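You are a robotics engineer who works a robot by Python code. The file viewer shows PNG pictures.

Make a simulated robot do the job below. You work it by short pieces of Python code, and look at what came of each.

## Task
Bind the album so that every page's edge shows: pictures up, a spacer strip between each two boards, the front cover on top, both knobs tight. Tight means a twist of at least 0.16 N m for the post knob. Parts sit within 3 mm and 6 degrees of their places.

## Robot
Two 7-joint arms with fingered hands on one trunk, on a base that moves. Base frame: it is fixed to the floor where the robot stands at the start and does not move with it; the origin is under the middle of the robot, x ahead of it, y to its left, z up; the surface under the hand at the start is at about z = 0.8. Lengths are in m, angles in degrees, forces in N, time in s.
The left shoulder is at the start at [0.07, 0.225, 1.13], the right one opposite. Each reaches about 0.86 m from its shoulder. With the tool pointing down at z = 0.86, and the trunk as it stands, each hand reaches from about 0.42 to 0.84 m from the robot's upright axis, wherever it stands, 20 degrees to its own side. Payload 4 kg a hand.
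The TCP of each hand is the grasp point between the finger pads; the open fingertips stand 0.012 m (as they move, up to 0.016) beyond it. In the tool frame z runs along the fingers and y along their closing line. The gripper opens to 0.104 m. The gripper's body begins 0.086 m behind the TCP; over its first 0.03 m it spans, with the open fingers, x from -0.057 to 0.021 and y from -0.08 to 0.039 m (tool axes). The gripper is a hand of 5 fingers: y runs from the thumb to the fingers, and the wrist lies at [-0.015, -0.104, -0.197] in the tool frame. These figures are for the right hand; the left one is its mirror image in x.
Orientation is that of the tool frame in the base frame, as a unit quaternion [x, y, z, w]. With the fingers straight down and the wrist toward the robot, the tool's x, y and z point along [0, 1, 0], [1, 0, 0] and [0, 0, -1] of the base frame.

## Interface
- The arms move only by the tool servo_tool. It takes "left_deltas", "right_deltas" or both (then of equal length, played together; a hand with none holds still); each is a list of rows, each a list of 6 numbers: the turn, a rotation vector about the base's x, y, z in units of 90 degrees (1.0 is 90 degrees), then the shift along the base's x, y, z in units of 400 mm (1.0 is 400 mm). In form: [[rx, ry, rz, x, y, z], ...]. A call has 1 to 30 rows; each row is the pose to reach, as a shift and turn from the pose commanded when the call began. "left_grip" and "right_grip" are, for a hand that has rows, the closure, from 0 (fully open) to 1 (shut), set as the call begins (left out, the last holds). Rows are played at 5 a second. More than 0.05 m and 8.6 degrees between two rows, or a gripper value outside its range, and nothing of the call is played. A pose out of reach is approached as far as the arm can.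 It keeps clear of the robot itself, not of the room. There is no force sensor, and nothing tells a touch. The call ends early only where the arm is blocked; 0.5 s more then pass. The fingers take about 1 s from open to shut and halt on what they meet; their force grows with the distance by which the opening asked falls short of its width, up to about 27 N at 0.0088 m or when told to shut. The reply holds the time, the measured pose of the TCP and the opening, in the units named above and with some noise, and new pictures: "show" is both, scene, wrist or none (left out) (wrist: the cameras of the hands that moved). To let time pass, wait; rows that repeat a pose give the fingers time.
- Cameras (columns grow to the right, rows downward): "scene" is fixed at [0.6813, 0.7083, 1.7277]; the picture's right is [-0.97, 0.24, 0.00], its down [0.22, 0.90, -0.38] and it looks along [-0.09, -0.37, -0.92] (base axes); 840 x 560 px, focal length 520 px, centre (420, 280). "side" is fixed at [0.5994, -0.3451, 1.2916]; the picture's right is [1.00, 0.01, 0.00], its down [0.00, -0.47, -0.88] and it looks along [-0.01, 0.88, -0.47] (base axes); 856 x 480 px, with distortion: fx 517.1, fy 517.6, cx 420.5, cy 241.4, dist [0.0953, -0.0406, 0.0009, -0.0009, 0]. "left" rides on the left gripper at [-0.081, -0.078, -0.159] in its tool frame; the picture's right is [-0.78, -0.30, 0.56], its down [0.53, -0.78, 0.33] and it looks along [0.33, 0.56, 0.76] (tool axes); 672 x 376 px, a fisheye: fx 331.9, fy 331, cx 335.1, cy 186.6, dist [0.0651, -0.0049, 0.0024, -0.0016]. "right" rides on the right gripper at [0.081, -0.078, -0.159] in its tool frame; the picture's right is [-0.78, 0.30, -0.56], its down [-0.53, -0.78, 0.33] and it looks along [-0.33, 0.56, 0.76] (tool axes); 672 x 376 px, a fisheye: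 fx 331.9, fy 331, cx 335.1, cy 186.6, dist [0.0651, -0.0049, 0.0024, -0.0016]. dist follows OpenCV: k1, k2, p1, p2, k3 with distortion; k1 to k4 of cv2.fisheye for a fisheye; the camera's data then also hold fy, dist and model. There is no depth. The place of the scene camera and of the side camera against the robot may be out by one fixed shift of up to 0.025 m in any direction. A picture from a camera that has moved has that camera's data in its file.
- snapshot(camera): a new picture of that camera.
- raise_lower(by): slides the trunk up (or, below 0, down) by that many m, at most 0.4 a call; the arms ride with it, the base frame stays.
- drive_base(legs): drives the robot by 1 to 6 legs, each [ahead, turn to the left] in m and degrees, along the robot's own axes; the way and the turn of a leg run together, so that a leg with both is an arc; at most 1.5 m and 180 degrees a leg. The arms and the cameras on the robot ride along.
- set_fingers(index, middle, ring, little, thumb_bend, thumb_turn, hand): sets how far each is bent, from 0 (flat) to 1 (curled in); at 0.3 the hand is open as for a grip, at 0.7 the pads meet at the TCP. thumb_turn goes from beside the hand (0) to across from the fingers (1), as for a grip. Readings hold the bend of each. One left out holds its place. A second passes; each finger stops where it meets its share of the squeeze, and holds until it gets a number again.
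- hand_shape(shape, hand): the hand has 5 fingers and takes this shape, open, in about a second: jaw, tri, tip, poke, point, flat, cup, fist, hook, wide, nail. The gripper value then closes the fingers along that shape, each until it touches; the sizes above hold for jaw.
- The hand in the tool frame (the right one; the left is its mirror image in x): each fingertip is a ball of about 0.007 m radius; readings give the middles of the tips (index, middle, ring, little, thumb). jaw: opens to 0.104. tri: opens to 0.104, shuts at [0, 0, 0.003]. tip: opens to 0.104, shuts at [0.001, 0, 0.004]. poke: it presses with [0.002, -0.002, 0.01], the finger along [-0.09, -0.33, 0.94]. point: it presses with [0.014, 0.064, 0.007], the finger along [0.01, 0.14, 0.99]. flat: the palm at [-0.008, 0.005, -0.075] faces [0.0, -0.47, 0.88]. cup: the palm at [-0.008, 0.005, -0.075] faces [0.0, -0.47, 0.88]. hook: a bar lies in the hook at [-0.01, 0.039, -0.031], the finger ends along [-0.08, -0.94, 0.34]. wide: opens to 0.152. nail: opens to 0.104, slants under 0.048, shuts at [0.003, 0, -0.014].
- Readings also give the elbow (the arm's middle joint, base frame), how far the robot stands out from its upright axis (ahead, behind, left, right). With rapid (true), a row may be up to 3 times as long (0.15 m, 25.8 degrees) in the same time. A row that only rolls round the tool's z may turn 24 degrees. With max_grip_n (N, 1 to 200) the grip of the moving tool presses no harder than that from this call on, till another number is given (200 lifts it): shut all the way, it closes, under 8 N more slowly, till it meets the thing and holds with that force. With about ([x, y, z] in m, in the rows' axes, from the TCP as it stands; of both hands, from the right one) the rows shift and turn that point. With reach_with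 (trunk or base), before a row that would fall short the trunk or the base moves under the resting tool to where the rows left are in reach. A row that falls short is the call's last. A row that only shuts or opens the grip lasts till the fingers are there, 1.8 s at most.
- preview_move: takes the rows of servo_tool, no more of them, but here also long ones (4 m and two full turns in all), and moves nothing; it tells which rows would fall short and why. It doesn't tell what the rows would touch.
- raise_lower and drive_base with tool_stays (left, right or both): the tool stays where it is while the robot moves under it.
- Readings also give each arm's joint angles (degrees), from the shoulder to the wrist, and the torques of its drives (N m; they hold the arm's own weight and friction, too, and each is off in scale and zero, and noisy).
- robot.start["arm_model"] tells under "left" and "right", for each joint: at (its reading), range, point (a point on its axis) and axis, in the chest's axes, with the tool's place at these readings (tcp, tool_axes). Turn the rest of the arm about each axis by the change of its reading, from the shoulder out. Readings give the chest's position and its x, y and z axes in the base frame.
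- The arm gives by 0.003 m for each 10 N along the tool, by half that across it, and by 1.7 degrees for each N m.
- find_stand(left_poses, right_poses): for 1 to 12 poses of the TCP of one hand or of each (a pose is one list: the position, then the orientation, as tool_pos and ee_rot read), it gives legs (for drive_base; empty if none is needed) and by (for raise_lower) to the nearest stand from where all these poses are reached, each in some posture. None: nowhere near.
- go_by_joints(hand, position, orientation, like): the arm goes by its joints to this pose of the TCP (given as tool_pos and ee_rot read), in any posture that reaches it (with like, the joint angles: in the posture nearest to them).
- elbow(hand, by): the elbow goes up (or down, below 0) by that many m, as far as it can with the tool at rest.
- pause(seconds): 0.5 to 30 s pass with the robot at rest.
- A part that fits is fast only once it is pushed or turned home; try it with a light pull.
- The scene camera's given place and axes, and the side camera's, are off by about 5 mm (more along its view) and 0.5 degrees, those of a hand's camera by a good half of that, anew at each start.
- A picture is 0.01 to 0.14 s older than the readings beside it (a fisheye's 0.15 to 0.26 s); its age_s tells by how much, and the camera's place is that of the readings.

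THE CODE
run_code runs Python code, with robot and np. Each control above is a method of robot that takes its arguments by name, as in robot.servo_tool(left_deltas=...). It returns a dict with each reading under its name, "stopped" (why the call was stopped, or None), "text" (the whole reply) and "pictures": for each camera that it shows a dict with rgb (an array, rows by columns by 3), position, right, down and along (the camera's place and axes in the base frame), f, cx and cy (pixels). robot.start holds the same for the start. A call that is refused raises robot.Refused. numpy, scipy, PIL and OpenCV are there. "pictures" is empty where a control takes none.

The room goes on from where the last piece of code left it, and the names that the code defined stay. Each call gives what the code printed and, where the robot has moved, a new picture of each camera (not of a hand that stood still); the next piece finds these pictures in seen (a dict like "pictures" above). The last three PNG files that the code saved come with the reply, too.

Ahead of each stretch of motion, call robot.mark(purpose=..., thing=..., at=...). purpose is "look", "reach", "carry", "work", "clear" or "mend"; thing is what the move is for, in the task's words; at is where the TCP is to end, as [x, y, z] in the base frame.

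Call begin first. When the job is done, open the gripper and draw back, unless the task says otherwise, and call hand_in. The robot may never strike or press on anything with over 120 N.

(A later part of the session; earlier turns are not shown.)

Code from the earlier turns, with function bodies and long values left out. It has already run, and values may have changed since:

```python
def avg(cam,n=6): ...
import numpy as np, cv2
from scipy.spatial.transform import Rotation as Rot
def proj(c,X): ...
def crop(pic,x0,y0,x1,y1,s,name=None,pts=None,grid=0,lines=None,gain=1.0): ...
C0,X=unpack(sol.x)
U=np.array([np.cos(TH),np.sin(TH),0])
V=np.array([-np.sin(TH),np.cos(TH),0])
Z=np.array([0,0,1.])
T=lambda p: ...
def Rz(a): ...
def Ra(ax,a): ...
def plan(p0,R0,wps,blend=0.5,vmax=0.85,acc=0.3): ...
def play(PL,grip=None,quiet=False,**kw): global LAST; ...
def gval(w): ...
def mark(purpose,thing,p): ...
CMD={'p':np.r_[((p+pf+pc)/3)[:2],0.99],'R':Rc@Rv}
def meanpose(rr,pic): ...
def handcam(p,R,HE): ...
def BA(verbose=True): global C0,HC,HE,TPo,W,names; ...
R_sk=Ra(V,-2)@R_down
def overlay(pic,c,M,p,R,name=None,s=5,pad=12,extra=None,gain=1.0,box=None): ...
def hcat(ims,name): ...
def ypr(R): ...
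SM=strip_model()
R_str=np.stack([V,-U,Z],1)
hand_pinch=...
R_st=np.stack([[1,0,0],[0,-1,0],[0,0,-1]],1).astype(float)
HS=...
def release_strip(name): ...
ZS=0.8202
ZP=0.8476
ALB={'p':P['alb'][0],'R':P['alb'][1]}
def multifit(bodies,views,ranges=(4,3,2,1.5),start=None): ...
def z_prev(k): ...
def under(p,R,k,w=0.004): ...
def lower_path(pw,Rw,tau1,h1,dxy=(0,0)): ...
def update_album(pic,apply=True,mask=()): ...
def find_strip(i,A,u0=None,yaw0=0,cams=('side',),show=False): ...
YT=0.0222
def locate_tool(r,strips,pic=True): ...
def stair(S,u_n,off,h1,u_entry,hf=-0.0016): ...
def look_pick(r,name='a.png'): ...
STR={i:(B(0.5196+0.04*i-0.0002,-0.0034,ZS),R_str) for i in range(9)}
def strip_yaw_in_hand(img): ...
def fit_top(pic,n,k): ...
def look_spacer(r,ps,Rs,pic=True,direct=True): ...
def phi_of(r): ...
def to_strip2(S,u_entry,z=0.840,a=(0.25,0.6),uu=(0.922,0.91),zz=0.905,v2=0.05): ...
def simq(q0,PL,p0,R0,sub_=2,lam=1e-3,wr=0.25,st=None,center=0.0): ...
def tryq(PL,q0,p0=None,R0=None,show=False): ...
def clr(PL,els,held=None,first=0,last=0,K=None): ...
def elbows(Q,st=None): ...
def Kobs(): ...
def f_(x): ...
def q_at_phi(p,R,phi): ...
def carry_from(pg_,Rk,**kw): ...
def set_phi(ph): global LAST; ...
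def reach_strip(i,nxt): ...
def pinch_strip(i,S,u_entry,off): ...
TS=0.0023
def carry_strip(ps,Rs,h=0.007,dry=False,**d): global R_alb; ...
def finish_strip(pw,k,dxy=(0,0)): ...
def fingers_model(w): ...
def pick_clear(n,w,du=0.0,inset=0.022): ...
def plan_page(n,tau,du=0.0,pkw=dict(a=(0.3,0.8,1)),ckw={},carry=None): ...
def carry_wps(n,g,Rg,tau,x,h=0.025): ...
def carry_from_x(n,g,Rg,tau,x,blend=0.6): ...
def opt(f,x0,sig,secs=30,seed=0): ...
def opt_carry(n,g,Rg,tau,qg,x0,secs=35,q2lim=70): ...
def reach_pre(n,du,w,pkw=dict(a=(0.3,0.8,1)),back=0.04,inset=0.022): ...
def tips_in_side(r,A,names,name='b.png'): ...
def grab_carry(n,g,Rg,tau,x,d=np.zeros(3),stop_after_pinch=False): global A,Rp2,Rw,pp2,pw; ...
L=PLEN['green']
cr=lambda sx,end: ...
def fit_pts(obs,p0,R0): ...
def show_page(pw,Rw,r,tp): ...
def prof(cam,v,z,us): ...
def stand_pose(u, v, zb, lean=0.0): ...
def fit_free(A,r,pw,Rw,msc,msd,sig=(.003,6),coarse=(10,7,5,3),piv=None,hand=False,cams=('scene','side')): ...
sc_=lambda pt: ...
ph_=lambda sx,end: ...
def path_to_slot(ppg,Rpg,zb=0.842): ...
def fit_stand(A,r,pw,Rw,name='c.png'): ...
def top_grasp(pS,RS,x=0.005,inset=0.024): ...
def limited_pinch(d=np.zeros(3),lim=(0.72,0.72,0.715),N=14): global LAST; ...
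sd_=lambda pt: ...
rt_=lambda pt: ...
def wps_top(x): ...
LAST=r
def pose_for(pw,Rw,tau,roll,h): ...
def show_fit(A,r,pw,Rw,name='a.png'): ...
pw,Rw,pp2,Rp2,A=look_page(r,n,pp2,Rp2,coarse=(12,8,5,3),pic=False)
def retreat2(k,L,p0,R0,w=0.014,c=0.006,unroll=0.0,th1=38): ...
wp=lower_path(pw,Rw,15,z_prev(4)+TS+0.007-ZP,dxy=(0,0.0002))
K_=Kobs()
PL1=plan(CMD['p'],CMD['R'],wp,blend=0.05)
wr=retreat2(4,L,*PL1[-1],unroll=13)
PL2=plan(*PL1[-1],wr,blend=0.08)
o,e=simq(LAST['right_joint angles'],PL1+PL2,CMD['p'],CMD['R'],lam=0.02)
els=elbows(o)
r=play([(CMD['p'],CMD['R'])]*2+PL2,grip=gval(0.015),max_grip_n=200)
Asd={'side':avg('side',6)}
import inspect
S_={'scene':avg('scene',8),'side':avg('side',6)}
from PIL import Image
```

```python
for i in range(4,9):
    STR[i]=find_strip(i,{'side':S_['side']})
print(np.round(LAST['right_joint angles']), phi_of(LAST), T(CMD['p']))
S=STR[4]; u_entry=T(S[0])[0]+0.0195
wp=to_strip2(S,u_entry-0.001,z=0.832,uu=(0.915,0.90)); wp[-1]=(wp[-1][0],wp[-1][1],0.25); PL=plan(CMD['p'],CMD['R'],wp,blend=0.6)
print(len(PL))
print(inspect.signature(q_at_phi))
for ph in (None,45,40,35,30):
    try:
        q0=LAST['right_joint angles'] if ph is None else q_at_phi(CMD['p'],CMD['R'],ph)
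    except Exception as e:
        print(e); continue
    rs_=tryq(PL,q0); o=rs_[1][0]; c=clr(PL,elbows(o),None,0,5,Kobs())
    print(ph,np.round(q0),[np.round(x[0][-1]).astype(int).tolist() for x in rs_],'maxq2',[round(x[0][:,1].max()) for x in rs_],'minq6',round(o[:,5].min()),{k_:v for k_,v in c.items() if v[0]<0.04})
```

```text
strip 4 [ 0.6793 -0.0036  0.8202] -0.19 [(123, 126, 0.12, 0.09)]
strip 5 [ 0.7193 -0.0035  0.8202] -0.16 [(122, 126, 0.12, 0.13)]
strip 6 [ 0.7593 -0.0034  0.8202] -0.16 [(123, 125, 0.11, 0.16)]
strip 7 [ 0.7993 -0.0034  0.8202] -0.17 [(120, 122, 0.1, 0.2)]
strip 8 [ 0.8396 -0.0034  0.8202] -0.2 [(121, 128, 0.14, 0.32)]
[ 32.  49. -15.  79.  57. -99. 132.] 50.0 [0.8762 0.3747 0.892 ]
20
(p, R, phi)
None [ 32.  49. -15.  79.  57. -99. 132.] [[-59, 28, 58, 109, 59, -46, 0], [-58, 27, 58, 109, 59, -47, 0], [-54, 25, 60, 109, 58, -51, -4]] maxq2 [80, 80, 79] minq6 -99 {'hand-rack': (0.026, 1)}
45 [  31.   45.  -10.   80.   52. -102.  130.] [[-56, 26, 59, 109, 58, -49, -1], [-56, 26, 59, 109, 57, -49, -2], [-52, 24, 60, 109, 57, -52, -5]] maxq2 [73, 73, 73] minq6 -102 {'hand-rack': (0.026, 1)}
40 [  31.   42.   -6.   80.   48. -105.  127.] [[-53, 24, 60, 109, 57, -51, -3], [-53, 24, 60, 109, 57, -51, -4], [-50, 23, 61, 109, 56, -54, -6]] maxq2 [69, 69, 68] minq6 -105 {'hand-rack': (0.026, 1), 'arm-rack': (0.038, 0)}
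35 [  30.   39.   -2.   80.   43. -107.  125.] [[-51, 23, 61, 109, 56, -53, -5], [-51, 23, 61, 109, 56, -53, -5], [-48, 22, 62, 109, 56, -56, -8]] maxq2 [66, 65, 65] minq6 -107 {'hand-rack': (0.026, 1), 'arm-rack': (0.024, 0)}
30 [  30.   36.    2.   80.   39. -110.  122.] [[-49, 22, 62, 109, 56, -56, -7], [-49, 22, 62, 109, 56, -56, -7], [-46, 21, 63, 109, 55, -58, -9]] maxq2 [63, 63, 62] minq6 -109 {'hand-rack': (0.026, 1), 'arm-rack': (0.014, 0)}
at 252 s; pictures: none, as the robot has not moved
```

```python
import itertools
q0=LAST['right_joint angles']; res=[]
for a in [(0.1,0.4),(0.25,0.6),(0.4,0.75),(0.55,0.9),(0.7,1.0),(0.1,0.8)]:
  for uu in [(0.915,0.90),(0.93,0.92),(0.92,0.88)]:
    for zz in (0.89,0.905,0.93):
        wp=to_strip2(S,u_entry-0.001,z=0.832,uu=uu,a=a,zz=zz); wp[-1]=(wp[-1][0],wp[-1][1],0.25); PL=plan(CMD['p'],CMD['R'],wp,blend=0.6)
        o,e=simq(q0,PL,CMD['p'],CMD['R'],lam=0.025,center=0); c=clr(PL,elbows(o),None,0,5,Kobs())
        res.append((round(o[:,1].max(),1),a,uu,zz,len(PL),min(v[0] for v in c.values()),np.round(o[-1]).astype(int).tolist()))
res.sort()
for x in res[:14]: print(x)
```

```text
(np.float64(76.1), (0.1, 0.4), (0.92, 0.88), 0.89, 22, 0.025, [-60, 28, 58, 109, 59, -45, 1])
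(np.float64(76.5), (0.1, 0.4), (0.915, 0.9), 0.89, 22, 0.025, [-60, 28, 58, 109, 59, -45, 1])
(np.float64(76.5), (0.1, 0.4), (0.915, 0.9), 0.905, 22, 0.025, [-58, 27, 59, 109, 59, -47, -1])
(np.float64(76.6), (0.1, 0.4), (0.92, 0.88), 0.905, 22, 0.025, [-58, 27, 59, 109, 59, -47, -1])
(np.float64(76.8), (0.1, 0.4), (0.92, 0.88), 0.93, 22, 0.026, [-54, 25, 60, 109, 58, -50, -3])
(np.float64(77.2), (0.1, 0.4), (0.93, 0.92), 0.905, 22, 0.027, [-59, 28, 58, 109, 59, -46, 0])
(np.float64(77.7), (0.1, 0.4), (0.915, 0.9), 0.93, 22, 0.025, [-54, 25, 60, 109, 58, -50, -3])
(np.float64(77.8), (0.1, 0.4), (0.93, 0.92), 0.89, 22, 0.027, [-61, 29, 58, 109, 59, -44, 2])
(np.float64(77.8), (0.1, 0.8), (0.92, 0.88), 0.89, 23, 0.025, [-60, 28, 58, 109, 59, -45, 1])
(np.float64(78.5), (0.1, 0.8), (0.915, 0.9), 0.905, 23, 0.025, [-57, 27, 59, 109, 59, -48, -1])
(np.float64(78.6), (0.1, 0.8), (0.915, 0.9), 0.89, 23, 0.025, [-60, 28, 58, 109, 59, -45, 1])
(np.float64(78.6), (0.1, 0.8), (0.92, 0.88), 0.905, 23, 0.025, [-57, 27, 59, 109, 59, -48, -1])
(np.float64(78.7), (0.1, 0.8), (0.92, 0.88), 0.93, 23, 0.026, [-53, 25, 60, 109, 58, -51, -4])
(np.float64(78.7), (0.25, 0.6), (0.915, 0.9), 0.89, 20, 0.026, [-60, 29, 58, 109, 59, -45, 1])
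at 252 s; pictures: none, as the robot has not moved
```

```python
mark('reach','spacer strip',STR[4][0])
set_phi(39)
r,S,u_entry,off=reach_strip(4,[5,6])
print(off)
S_={'scene':avg('scene',8),'side':avg('side',6)}
update_album(S_['scene']); ALB['p']+=0.00015*V
TOP=fit_top(S_['scene'],'green',4)
```

```text
1 rows, joint margin 10 {'hand-red': (0.031, 0), 'arm-cover': (0.032, 0)}
t 252.8 stop None tcp [0.875  0.3759 0.8918] err mm [-1.3  1.2 -0.2] deg [0.2 0.2 0.1] w 0.0157 q [  31.   44.   -7.   79.   50. -104.  128.] elbow [0.596 0.163 1.024] chest z 1.2187
by -0.026 phi 42.0
[[-54, 25, 60, 109, 58, -51, -4], [-54, 25, 60, 109, 58, -51, -4], [-50, 23, 62, 109, 57, -54, -6]] maxq2 71 {'hand-rack': (0.026, 1)} end [[0.732, -0.001, 0.882], [0.7, -0.004, 0.865], [0.685, -0.004, 0.849], [0.679, -0.004, 0.838], [0.676, -0.004, 0.832]]
t 257.5 stop None tcp [ 0.6769 -0.004   0.8325] err mm [ 1.3 -0.4  0.5] deg [-0.  -0.   0.1] w 0.0303 q [-51.  23.  61. 109.  57. -54.  -6.] elbow [0.258 0.016 1.022] chest z 1.2197
[(57, 62, 0.13, 0.05), (52, 52, 0.12, 0.09), (55, 57, 0.11, 0.12)] tool [ 0.676 -0.003  0.833] reading [ 0.6763 -0.004   0.8326] off [0.4 0.5 1. ] [0.02 0.05 0.17]
[0.0003 0.0006 0.001 ]
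blobs [0.8888 0.5333 0.8476] -6.16 gap 0.0799 | with edge [0.8888 0.533  0.8028] -6.2 [(46, 46, 0.08, 0.29)]
top page [ 0.0273 -0.184   0.0001] [-0.    0.    0.15] [(227, 231, 0.16, 0.31)]
at 258 s; pictures: scene, right, side, a.png
```

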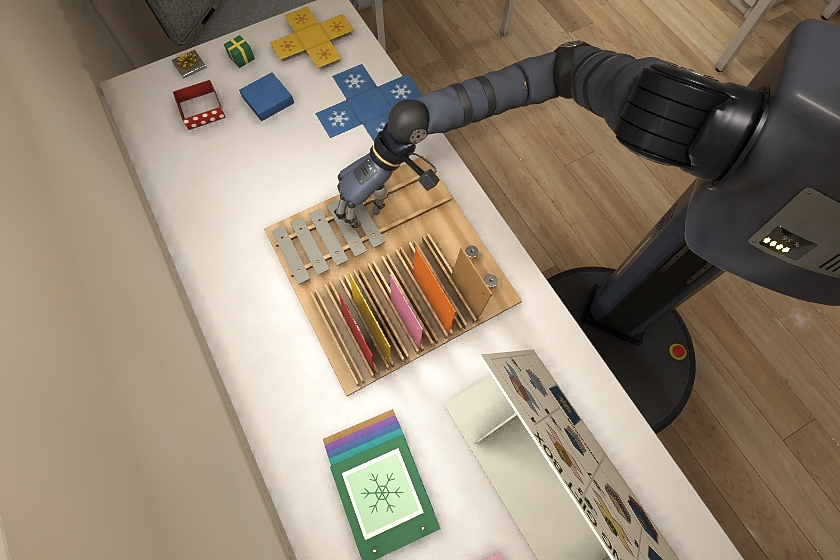

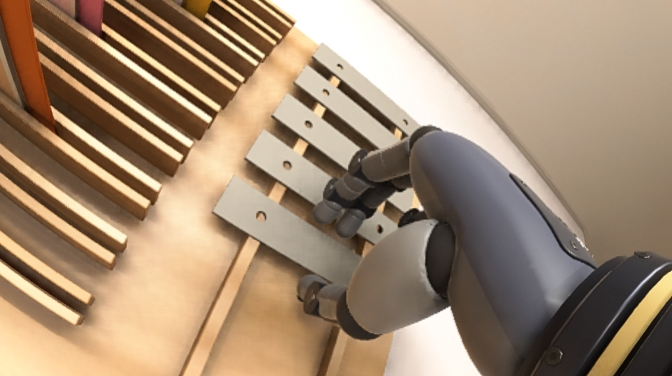

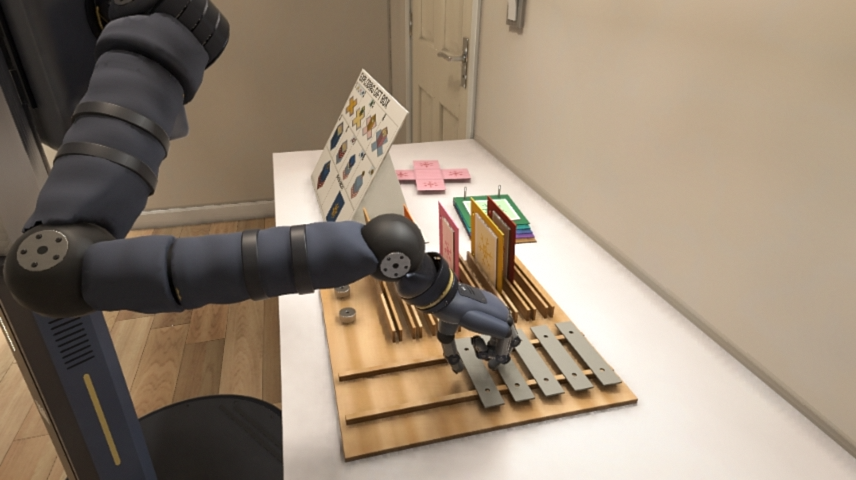

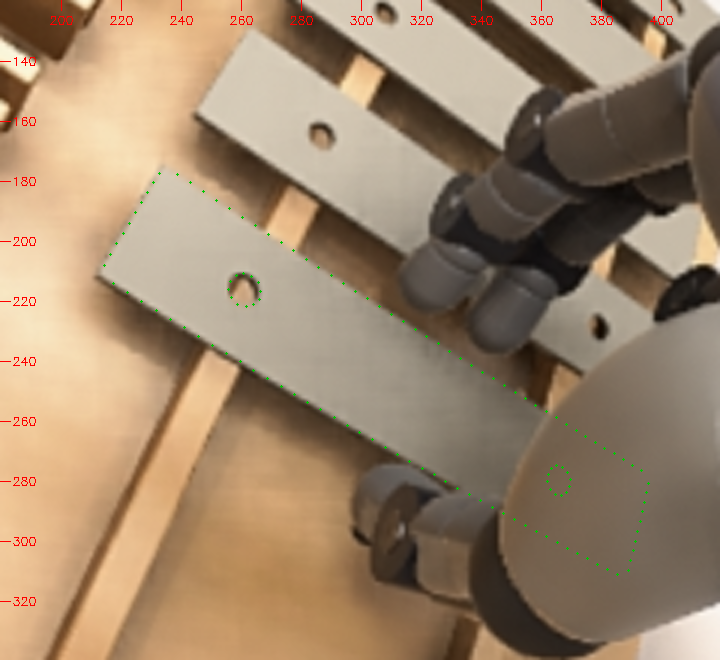

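```python
r,ps,Rs=pinch_strip(4,S,u_entry,off)
PL=carry_strip(ps,Rs,dry=True)
```

```text
t 259.2 stop None tcp [ 0.6695 -0.0041  0.8215] err mm [-0.1  0.   0.5] deg [-0.  -0.   0.1] w 0.0304 q [-51.  22.  60. 108.  56. -52.  -7.] elbow [0.251 0.02  1.022] chest z 1.2208
t 260.9 stop None tcp [ 0.6695 -0.0044  0.8216] err mm [-0.1 -0.3  0.6] deg [-0.  -0.   0.1] w 0.0182 q [-51.  22.  60. 108.  56. -52.  -7.] elbow [0.252 0.024 1.019] chest z 1.2207
[[0.0076, 0.0143, 0.004], [-0.0096, 0.0159, 0.0035], [-0.025, -0.008, -0.0589], [-0.0362, -0.0079, -0.0648], [0.0008, -0.0145, 0.0021]]
[ 0.6693 -0.0047  0.8212]
in hand [-0.0013  0.0028  0.0005] [ 2.22  0.25 -5.62] [(15, 22, 0.27, -0.09)]
24 [[44, 35, -27, 61, 70, -66, -44], [44, 35, -27, 61, 70, -66, -44], [43, 34, -24, 61, 68, -67, -45]] maxq2 68 {'hand-strips': (0.031, 3), 'held-rack': (0.044, 3), 'held-strips': (0.04, 3)}
at 261 s; pictures: scene, right, side, a.png
```

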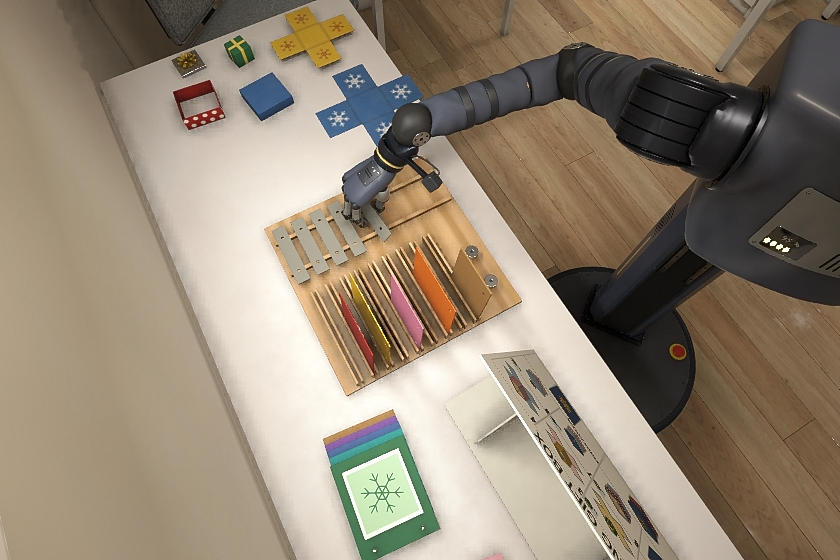

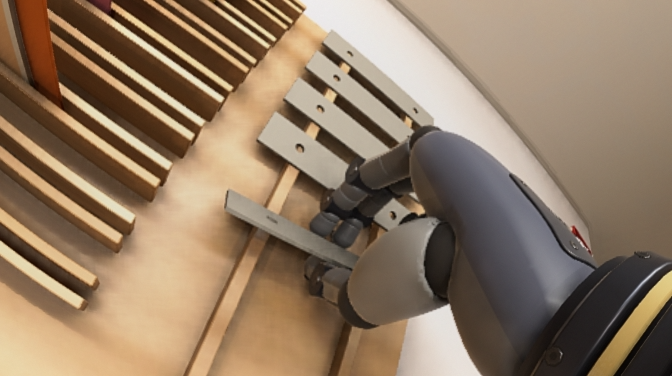

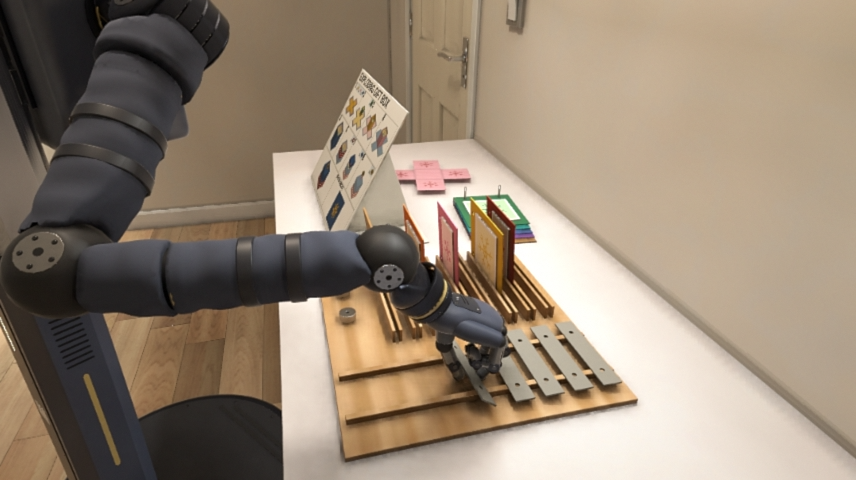

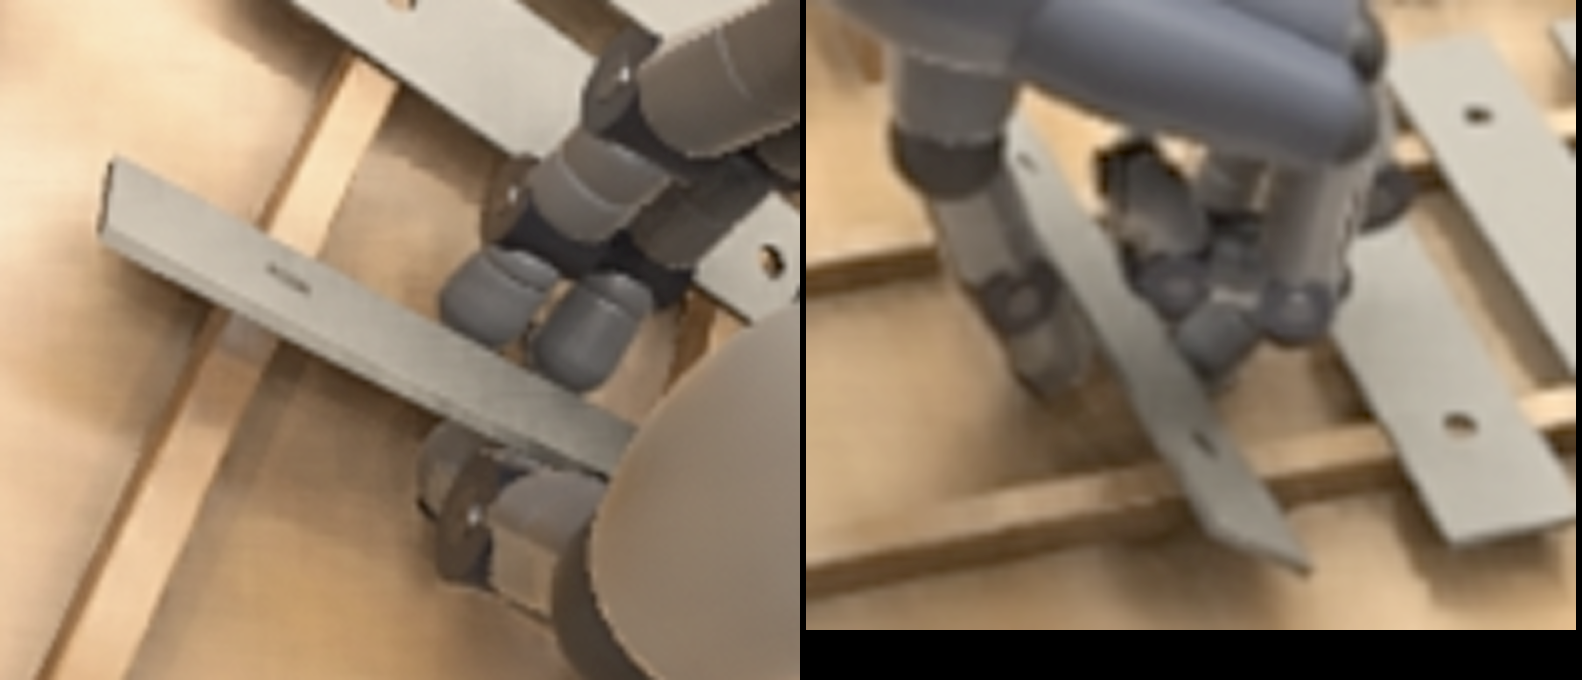

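```python
import os,glob
fs=sorted(glob.glob('/workdir/runs/start0/*'))
print(len(fs),fs[:10],fs[-10:])
print(ypr(R_sk), T(R_sk.T), YT, ZS)
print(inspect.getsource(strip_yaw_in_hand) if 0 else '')
import subprocess
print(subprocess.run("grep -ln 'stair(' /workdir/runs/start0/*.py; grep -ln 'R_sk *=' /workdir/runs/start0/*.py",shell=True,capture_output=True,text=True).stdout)
```

```text
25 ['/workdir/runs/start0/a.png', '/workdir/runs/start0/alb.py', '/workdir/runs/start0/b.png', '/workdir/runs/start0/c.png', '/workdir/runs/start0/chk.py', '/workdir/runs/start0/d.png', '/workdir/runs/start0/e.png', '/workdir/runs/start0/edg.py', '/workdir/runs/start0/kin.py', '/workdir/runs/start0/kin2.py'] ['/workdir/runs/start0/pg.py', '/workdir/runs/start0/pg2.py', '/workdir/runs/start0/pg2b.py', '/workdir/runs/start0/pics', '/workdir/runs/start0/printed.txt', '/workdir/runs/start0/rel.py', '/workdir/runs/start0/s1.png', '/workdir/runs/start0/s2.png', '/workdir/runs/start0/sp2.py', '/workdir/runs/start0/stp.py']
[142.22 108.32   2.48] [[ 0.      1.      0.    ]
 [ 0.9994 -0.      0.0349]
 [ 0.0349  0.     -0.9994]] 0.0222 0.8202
at 261 s; pictures: none, as the robot has not moved
```

```python
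A={c:avg(c,8) for c in ['scene','side','right']}
tp=meanpose(r,A['right']); print(T(tp[0]),T(CMD['p']))
tips=np.array(r['right_fingertips'])[[0,1,4]]
print('tips table',T(tp[0]+tips@tp[1].T))
hc=handcam(*tp,HE)
import cv2
def draw_balls(pic,cam,X,box,s,rad=0.007):
    x0,y0,x1,y1=box; im=cv2.resize(np.clip(pic['rgbf'][y0:y1,x0:x1],0,255).astype(np.uint8),None,fx=s,fy=s,interpolation=cv2.INTER_CUBIC)
    for c in X:
        d=c-np.array(cam['position']); d/=np.linalg.norm(d); a=np.cross(d,[0,0,1.]); a/=np.linalg.norm(a); b=np.cross(d,a)
        P=np.array([c+rad*(np.cos(t)*a+np.sin(t)*b) for t in np.linspace(0,2*np.pi,36,endpoint=False)])
        for uv in proj(cam,P): cv2.circle(im,(int(round((uv[0]-x0+0.5)*s-0.5)),int(round((uv[1]-y0+0.5)*s-0.5))),1,(0,255,0),-1)
    return im
print(hc.keys())
Xb=tp[0]+tips@tp[1].T
hcat([draw_balls(A['right'],hc,Xb,(280,190,390,310),7),draw_balls(A['side'],C0['side'],Xb,(430,320,520,410),9)],'b.png')
```

```text
[ 0.6693 -0.0047  0.8212] [ 0.6696 -0.0041  0.821 ]
tips table [[ 0.6836  0.0031  0.8177]
 [ 0.6854 -0.0141  0.8183]
 [ 0.6548 -0.0041  0.8186]]
dict_keys(['f', 'fy', 'cx', 'cy', 'dist', 'model', 'position', 'right', 'down', 'along'])
at 261 s; pictures: b.png
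```

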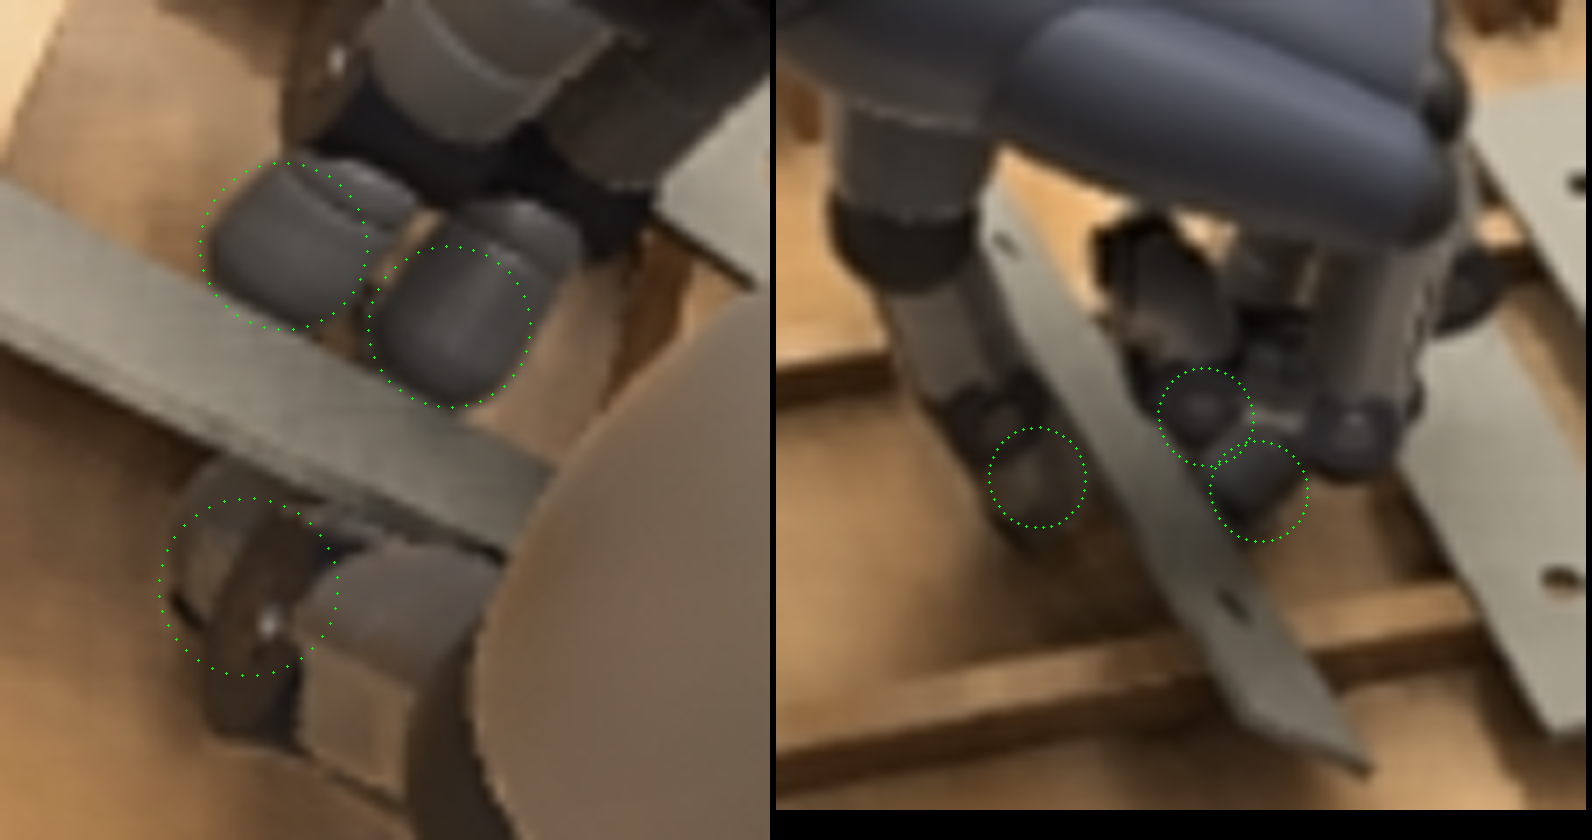

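```python
Rk2=Rot.from_rotvec(np.radians(1.6)*V).as_matrix()@CMD['R']
p2=CMD['p']-0.0035*U+0.00115*Z
print('tips would be',T(p2+np.array([[0.0076,0.0255,0.004],[0,-0.0255,0.0021]])@Rk2.T))
mark('mend','spacer strip',p2)
r=play([(p2,Rk2)]*5,grip=gval(0.037))
print(r['right_fingertips'])
A={c:avg(c,6) for c in ['scene','side','right']}
tp=meanpose(r,A['right']); print(T(tp[0]),T(CMD['p'])); tips=np.array(r['right_fingertips'])[[0,1,4]]; Xb=tp[0]+tips@tp[1].T; print(T(Xb)); hc=handcam(*tp,HE)
hcat([draw_balls(A['right'],hc,Xb,(200,160,400,330),4),draw_balls(A['side'],C0['side'],Xb,(430,320,520,410),8)],'b.png')
```

```text
tips would be [[ 0.6916  0.0038  0.8184]
 [ 0.6407 -0.0044  0.8199]]
t 262.1 stop None tcp [ 0.6662 -0.0039  0.8217] err mm [ 0.1  0.2 -0.5] deg [-0.1 -0.1  0.1] w 0.037 q [-51.  23.  60. 108.  56. -54.  -6.] elbow [0.251 0.018 1.024] chest z 1.2207
[[0.0086, 0.0259, 0.0048], [-0.0088, 0.0261, 0.0039], [-0.0255, -0.0068, -0.056], [-0.0356, -0.0086, -0.0615], [0.0001, -0.0256, 0.0024]]
[ 0.6659 -0.0035  0.8219] [ 0.6661 -0.0041  0.8222]
[[ 0.6917  0.0054  0.8173]
 [ 0.6921 -0.012   0.8182]
 [ 0.6403 -0.0037  0.8193]]
at 262 s; pictures: scene, right, side, b.png
```

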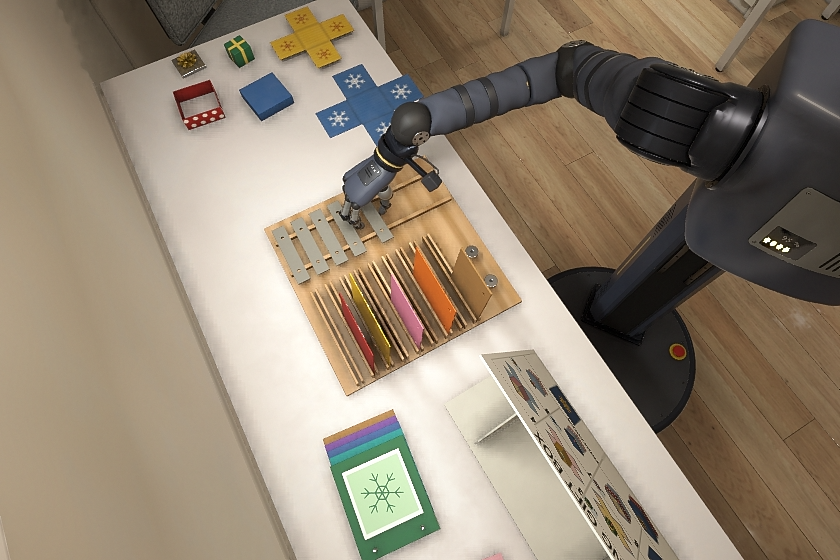

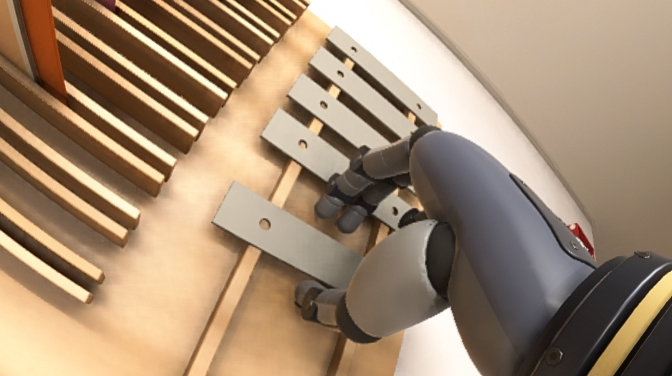

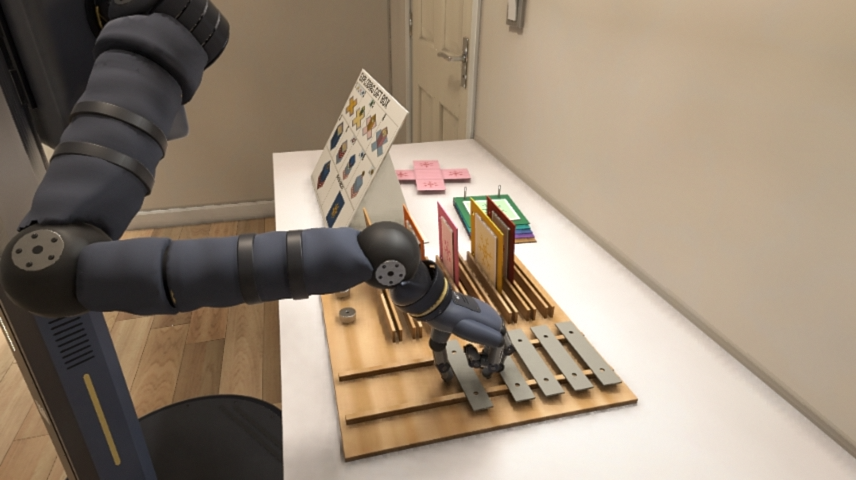

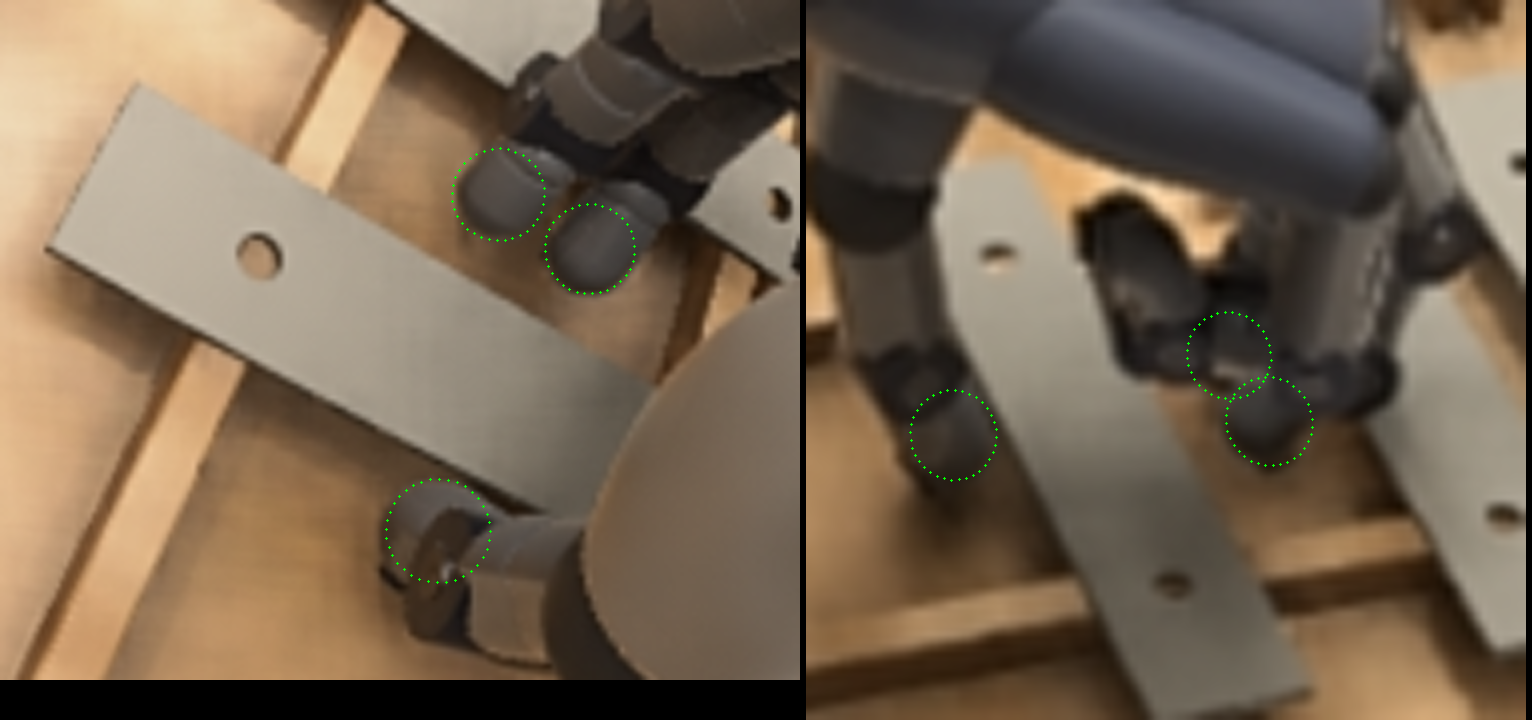

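```python
S=find_strip(4,A,u0=0.665,cams=('side','scene'))
S5=find_strip(5,A)
mask=[[(303,215),(312,185),(340,145),(410,120),(672,120),(672,376),(320,376),(290,300),(290,272),(320,272),(345,280),(362,246),(340,240),(312,225)]]
P,info=multifit({'tool':(*tp,None),'s':(*S,[.003,.003,.003,.01,.01,3])},[(A['right']['rgbf'],'tool',SM,'s',mask,0.4)],ranges=(5,3,2,1.5))
print('hand cam only, z free',T(P['s'][0]),ypr(P['s'][1]@R_str.T),info)
P,info=multifit({'tool':(*tp,[.0012]*3+[.12]*3),'s':(*S,[.003,.003,1e-5,.01,.01,3]),'s5':(*STR[5],None),'s6':(*STR[6],None)},[(A['right']['rgbf'],'tool',SM,k_,mask,0.4) for k_ in ('s','s5','s6')],ranges=(5,3,2,1.5))
print('tool free',T(P['tool'][0]),T(P['s'][0]),ypr(P['s'][1]@R_str.T),info, ypr(CMD['R']@R_sk.T))
overlay(A['right'],handcam(*P['tool'],HE),SM,*P['s'],'a.png',s=3,box=(180,120,420,340))
```

```text
strip 4 [ 0.6621 -0.0049  0.8202] 1.85 [(93, 113, 0.18, 0.1), (85, 94, 0.11, -0.14)]
strip 5 [ 0.7224 -0.0035  0.8202] -3.24 [(60, 99, 0.55, 0.17)]
hand cam only, z free [ 0.6628 -0.0054  0.8196] [ 0. -0.  2.] [(65, 67, 0.09, 0.15)]
tool free [ 0.6645 -0.003   0.8225] [ 0.6614 -0.0048  0.8202] [ 0. -0.  2.] [(65, 67, 0.09, 0.14), (50, 51, 0.1, 0.2), (61, 62, 0.11, 0.19)] [0.01 1.6  0.61]
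at 262 s; pictures: a.png
```

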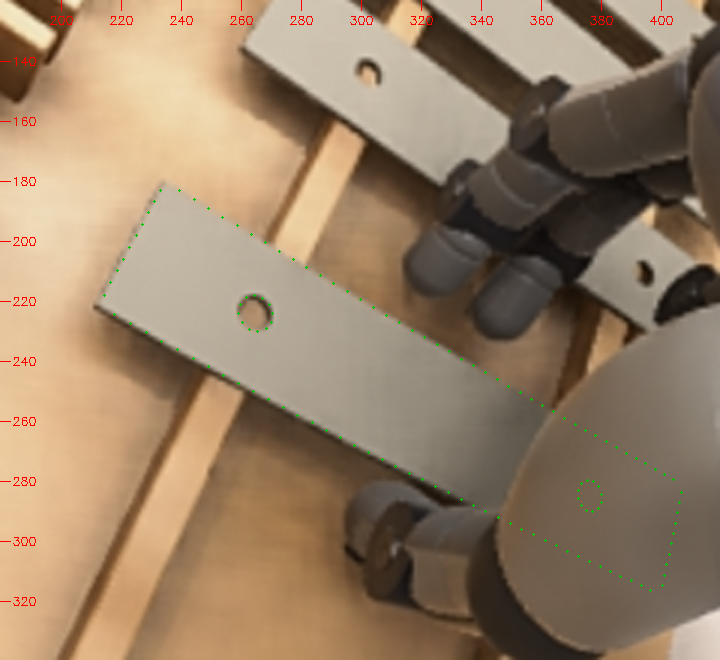

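```python
p2=CMD['p']-0.0031*U-0.0012*V+0.0003*Z; Rk2=Rz(2.1)@CMD['R']
mark('mend','spacer strip',p2)
r=play([(p2,Rk2)]*4,grip=1.0,max_grip_n=6); print(r['right_fingertips'])
A=look_pick(r); ps,Rs=strip_yaw_in_hand(A['right']['rgbf'])
```

```text
t 263.4 stop None tcp [ 0.6629 -0.0038  0.8228] err mm [-0.1  1.5  0.3] deg [ 0.  -0.  -0.1] w 0.0233 q [-50.  22.  62. 108.  58. -56. -11.] elbow [0.252 0.024 1.018] chest z 1.2188
[[0.0083, 0.018, 0.0043], [-0.0077, 0.0186, 0.0037], [-0.0247, -0.0062, -0.0581], [-0.0363, -0.008, -0.0645], [0.0, -0.0186, 0.0032]]
[ 0.6626 -0.0045  0.8227]
in hand [-0.0007 -0.0018  0.0009] [1.39 0.09 0.18] [(51, 56, 0.13, 0.0)]
at 263 s; pictures: scene, right, side, a.png
```

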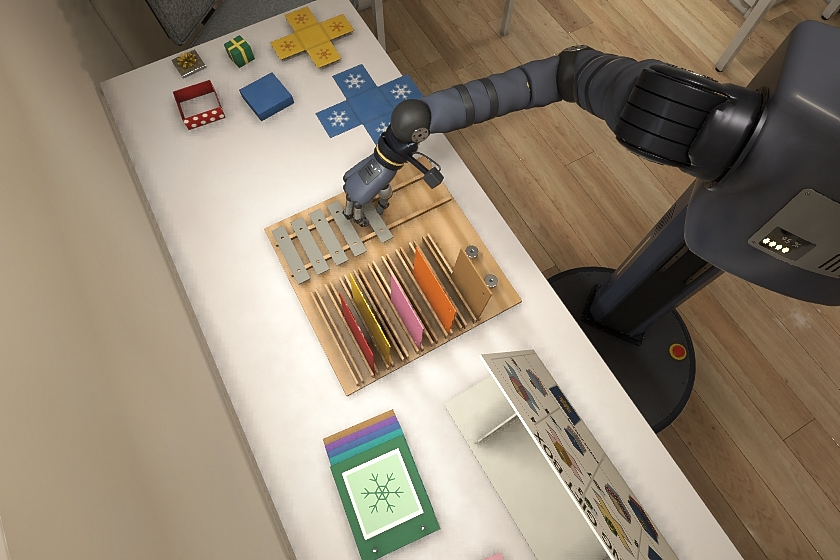

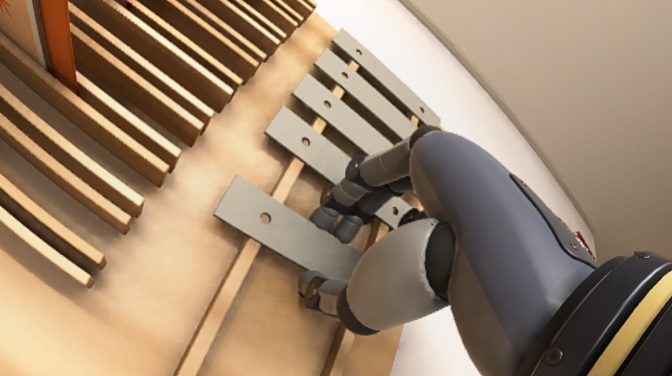

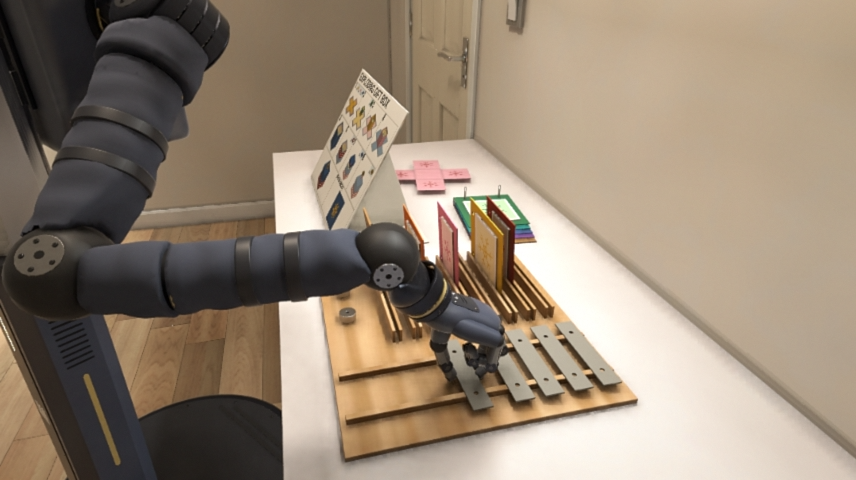

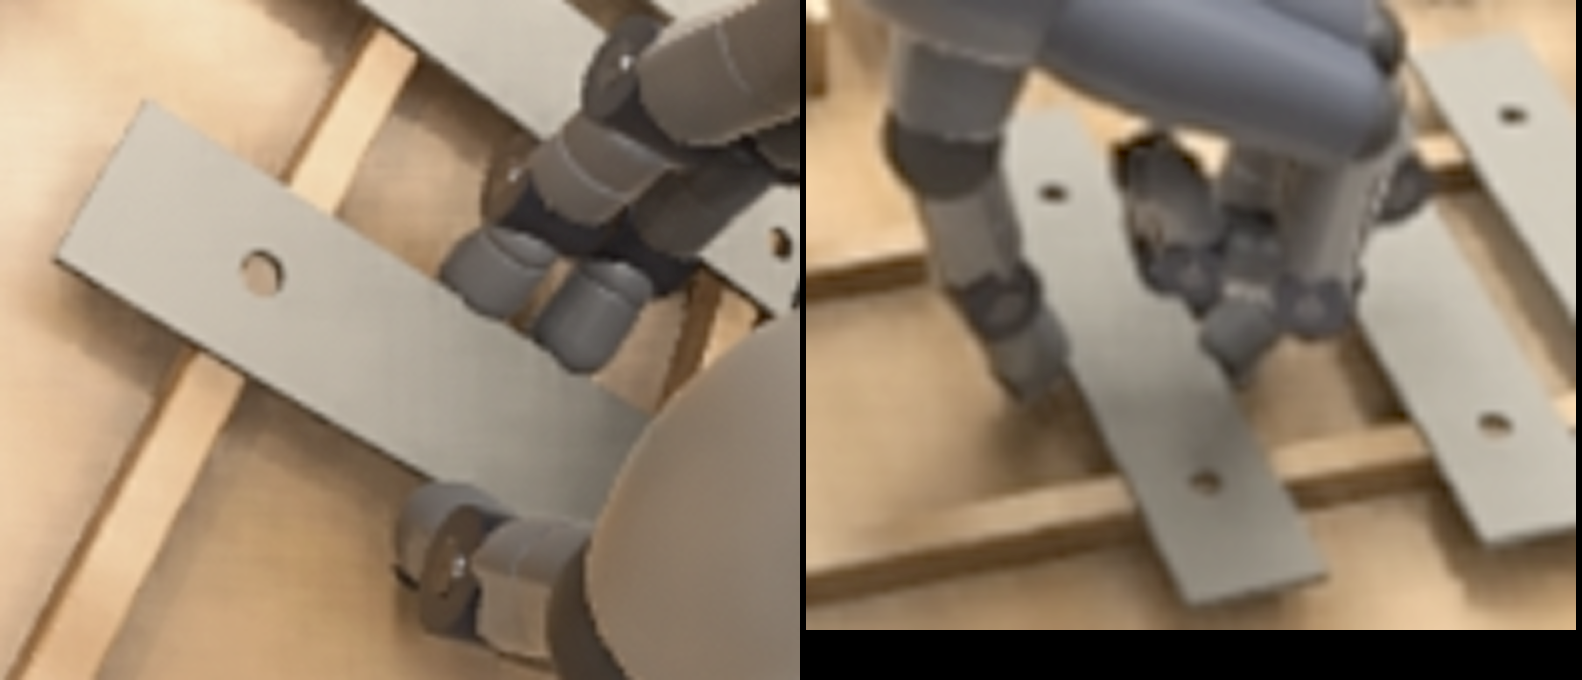

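```python
def strip_in_hand(r,A):
    tp=meanpose(r,A['right']); ps_=np.array([-0.0008,0,T(tp[0])[2]+0.0004-ZS]); Rw_=Rz(ypr(tp[1]@R_sk.T)[2]-0.8)@R_str; Rs_=tp[1].T@Rw_
    P,info=multifit({'tool':(np.zeros(3),np.eye(3),None),'part':(ps_,Rs_,[.003,.001,.0005,0.7,0.3,3])},[(A['right']['rgbf'],'tool',SM,'part',hand_pinch,0.5)],ranges=(6,4,3,2,1.5))
    print('in hand',P['part'][0],np.round(np.degrees(Rot.from_matrix(P['part'][1]@R_st.T).as_rotvec()),2),info); return P['part']
ps,Rs=strip_in_hand(r,A)
r=carry_strip(ps,Rs); print(r['right_fingertips'])
pw,Rw,A=look_spacer(r,ps,Rs,direct=False)
```

```text
in hand [-0.001  -0.0007  0.0032] [ 0.04 -0.03  0.23] [(58, 58, 0.12, 0.09)]
24 [[48, 33, -28, 56, 70, -71, -51], [48, 33, -28, 56, 70, -71, -51], [47, 32, -25, 56, 68, -72, -52]] maxq2 68 {'hand-strips': (0.032, 3), 'held-rack': (0.044, 14), 'held-strips': (0.042, 3)}
t 268.9 stop None tcp [0.887  0.5375 0.858 ] err mm [-0.3  2.7  0.2] deg [ 0.1  0.1 -0.2] w 0.0219 q [ 47.  32. -26.  56.  68. -71. -51.] elbow [0.631 0.258 1.042] chest z 1.2208
[[0.0092, 0.0173, 0.0037], [-0.0094, 0.0166, 0.0042], [-0.0255, -0.0055, -0.0652], [-0.0372, -0.0053, -0.07], [0.0001, -0.0204, 0.0023]]
[(53, 57, 0.15, 0.06), (29, 30, 0.06, 0.08), (68, 71, 0.13, 0.11), (61, 73, 0.15, 0.02), -0.0007] tool-cmd [-1.2  2.1 -1.3]
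 strip [-0.76  0.2  -0.83] holes [[-3.03, 1.99, 7.18], [-3.04, 0.83, 7.02]] in hand [-0.0001 -0.002   0.0008] [0.98 0.08 0.7 ]
at 269 s; pictures: scene, right, side, a.png
```

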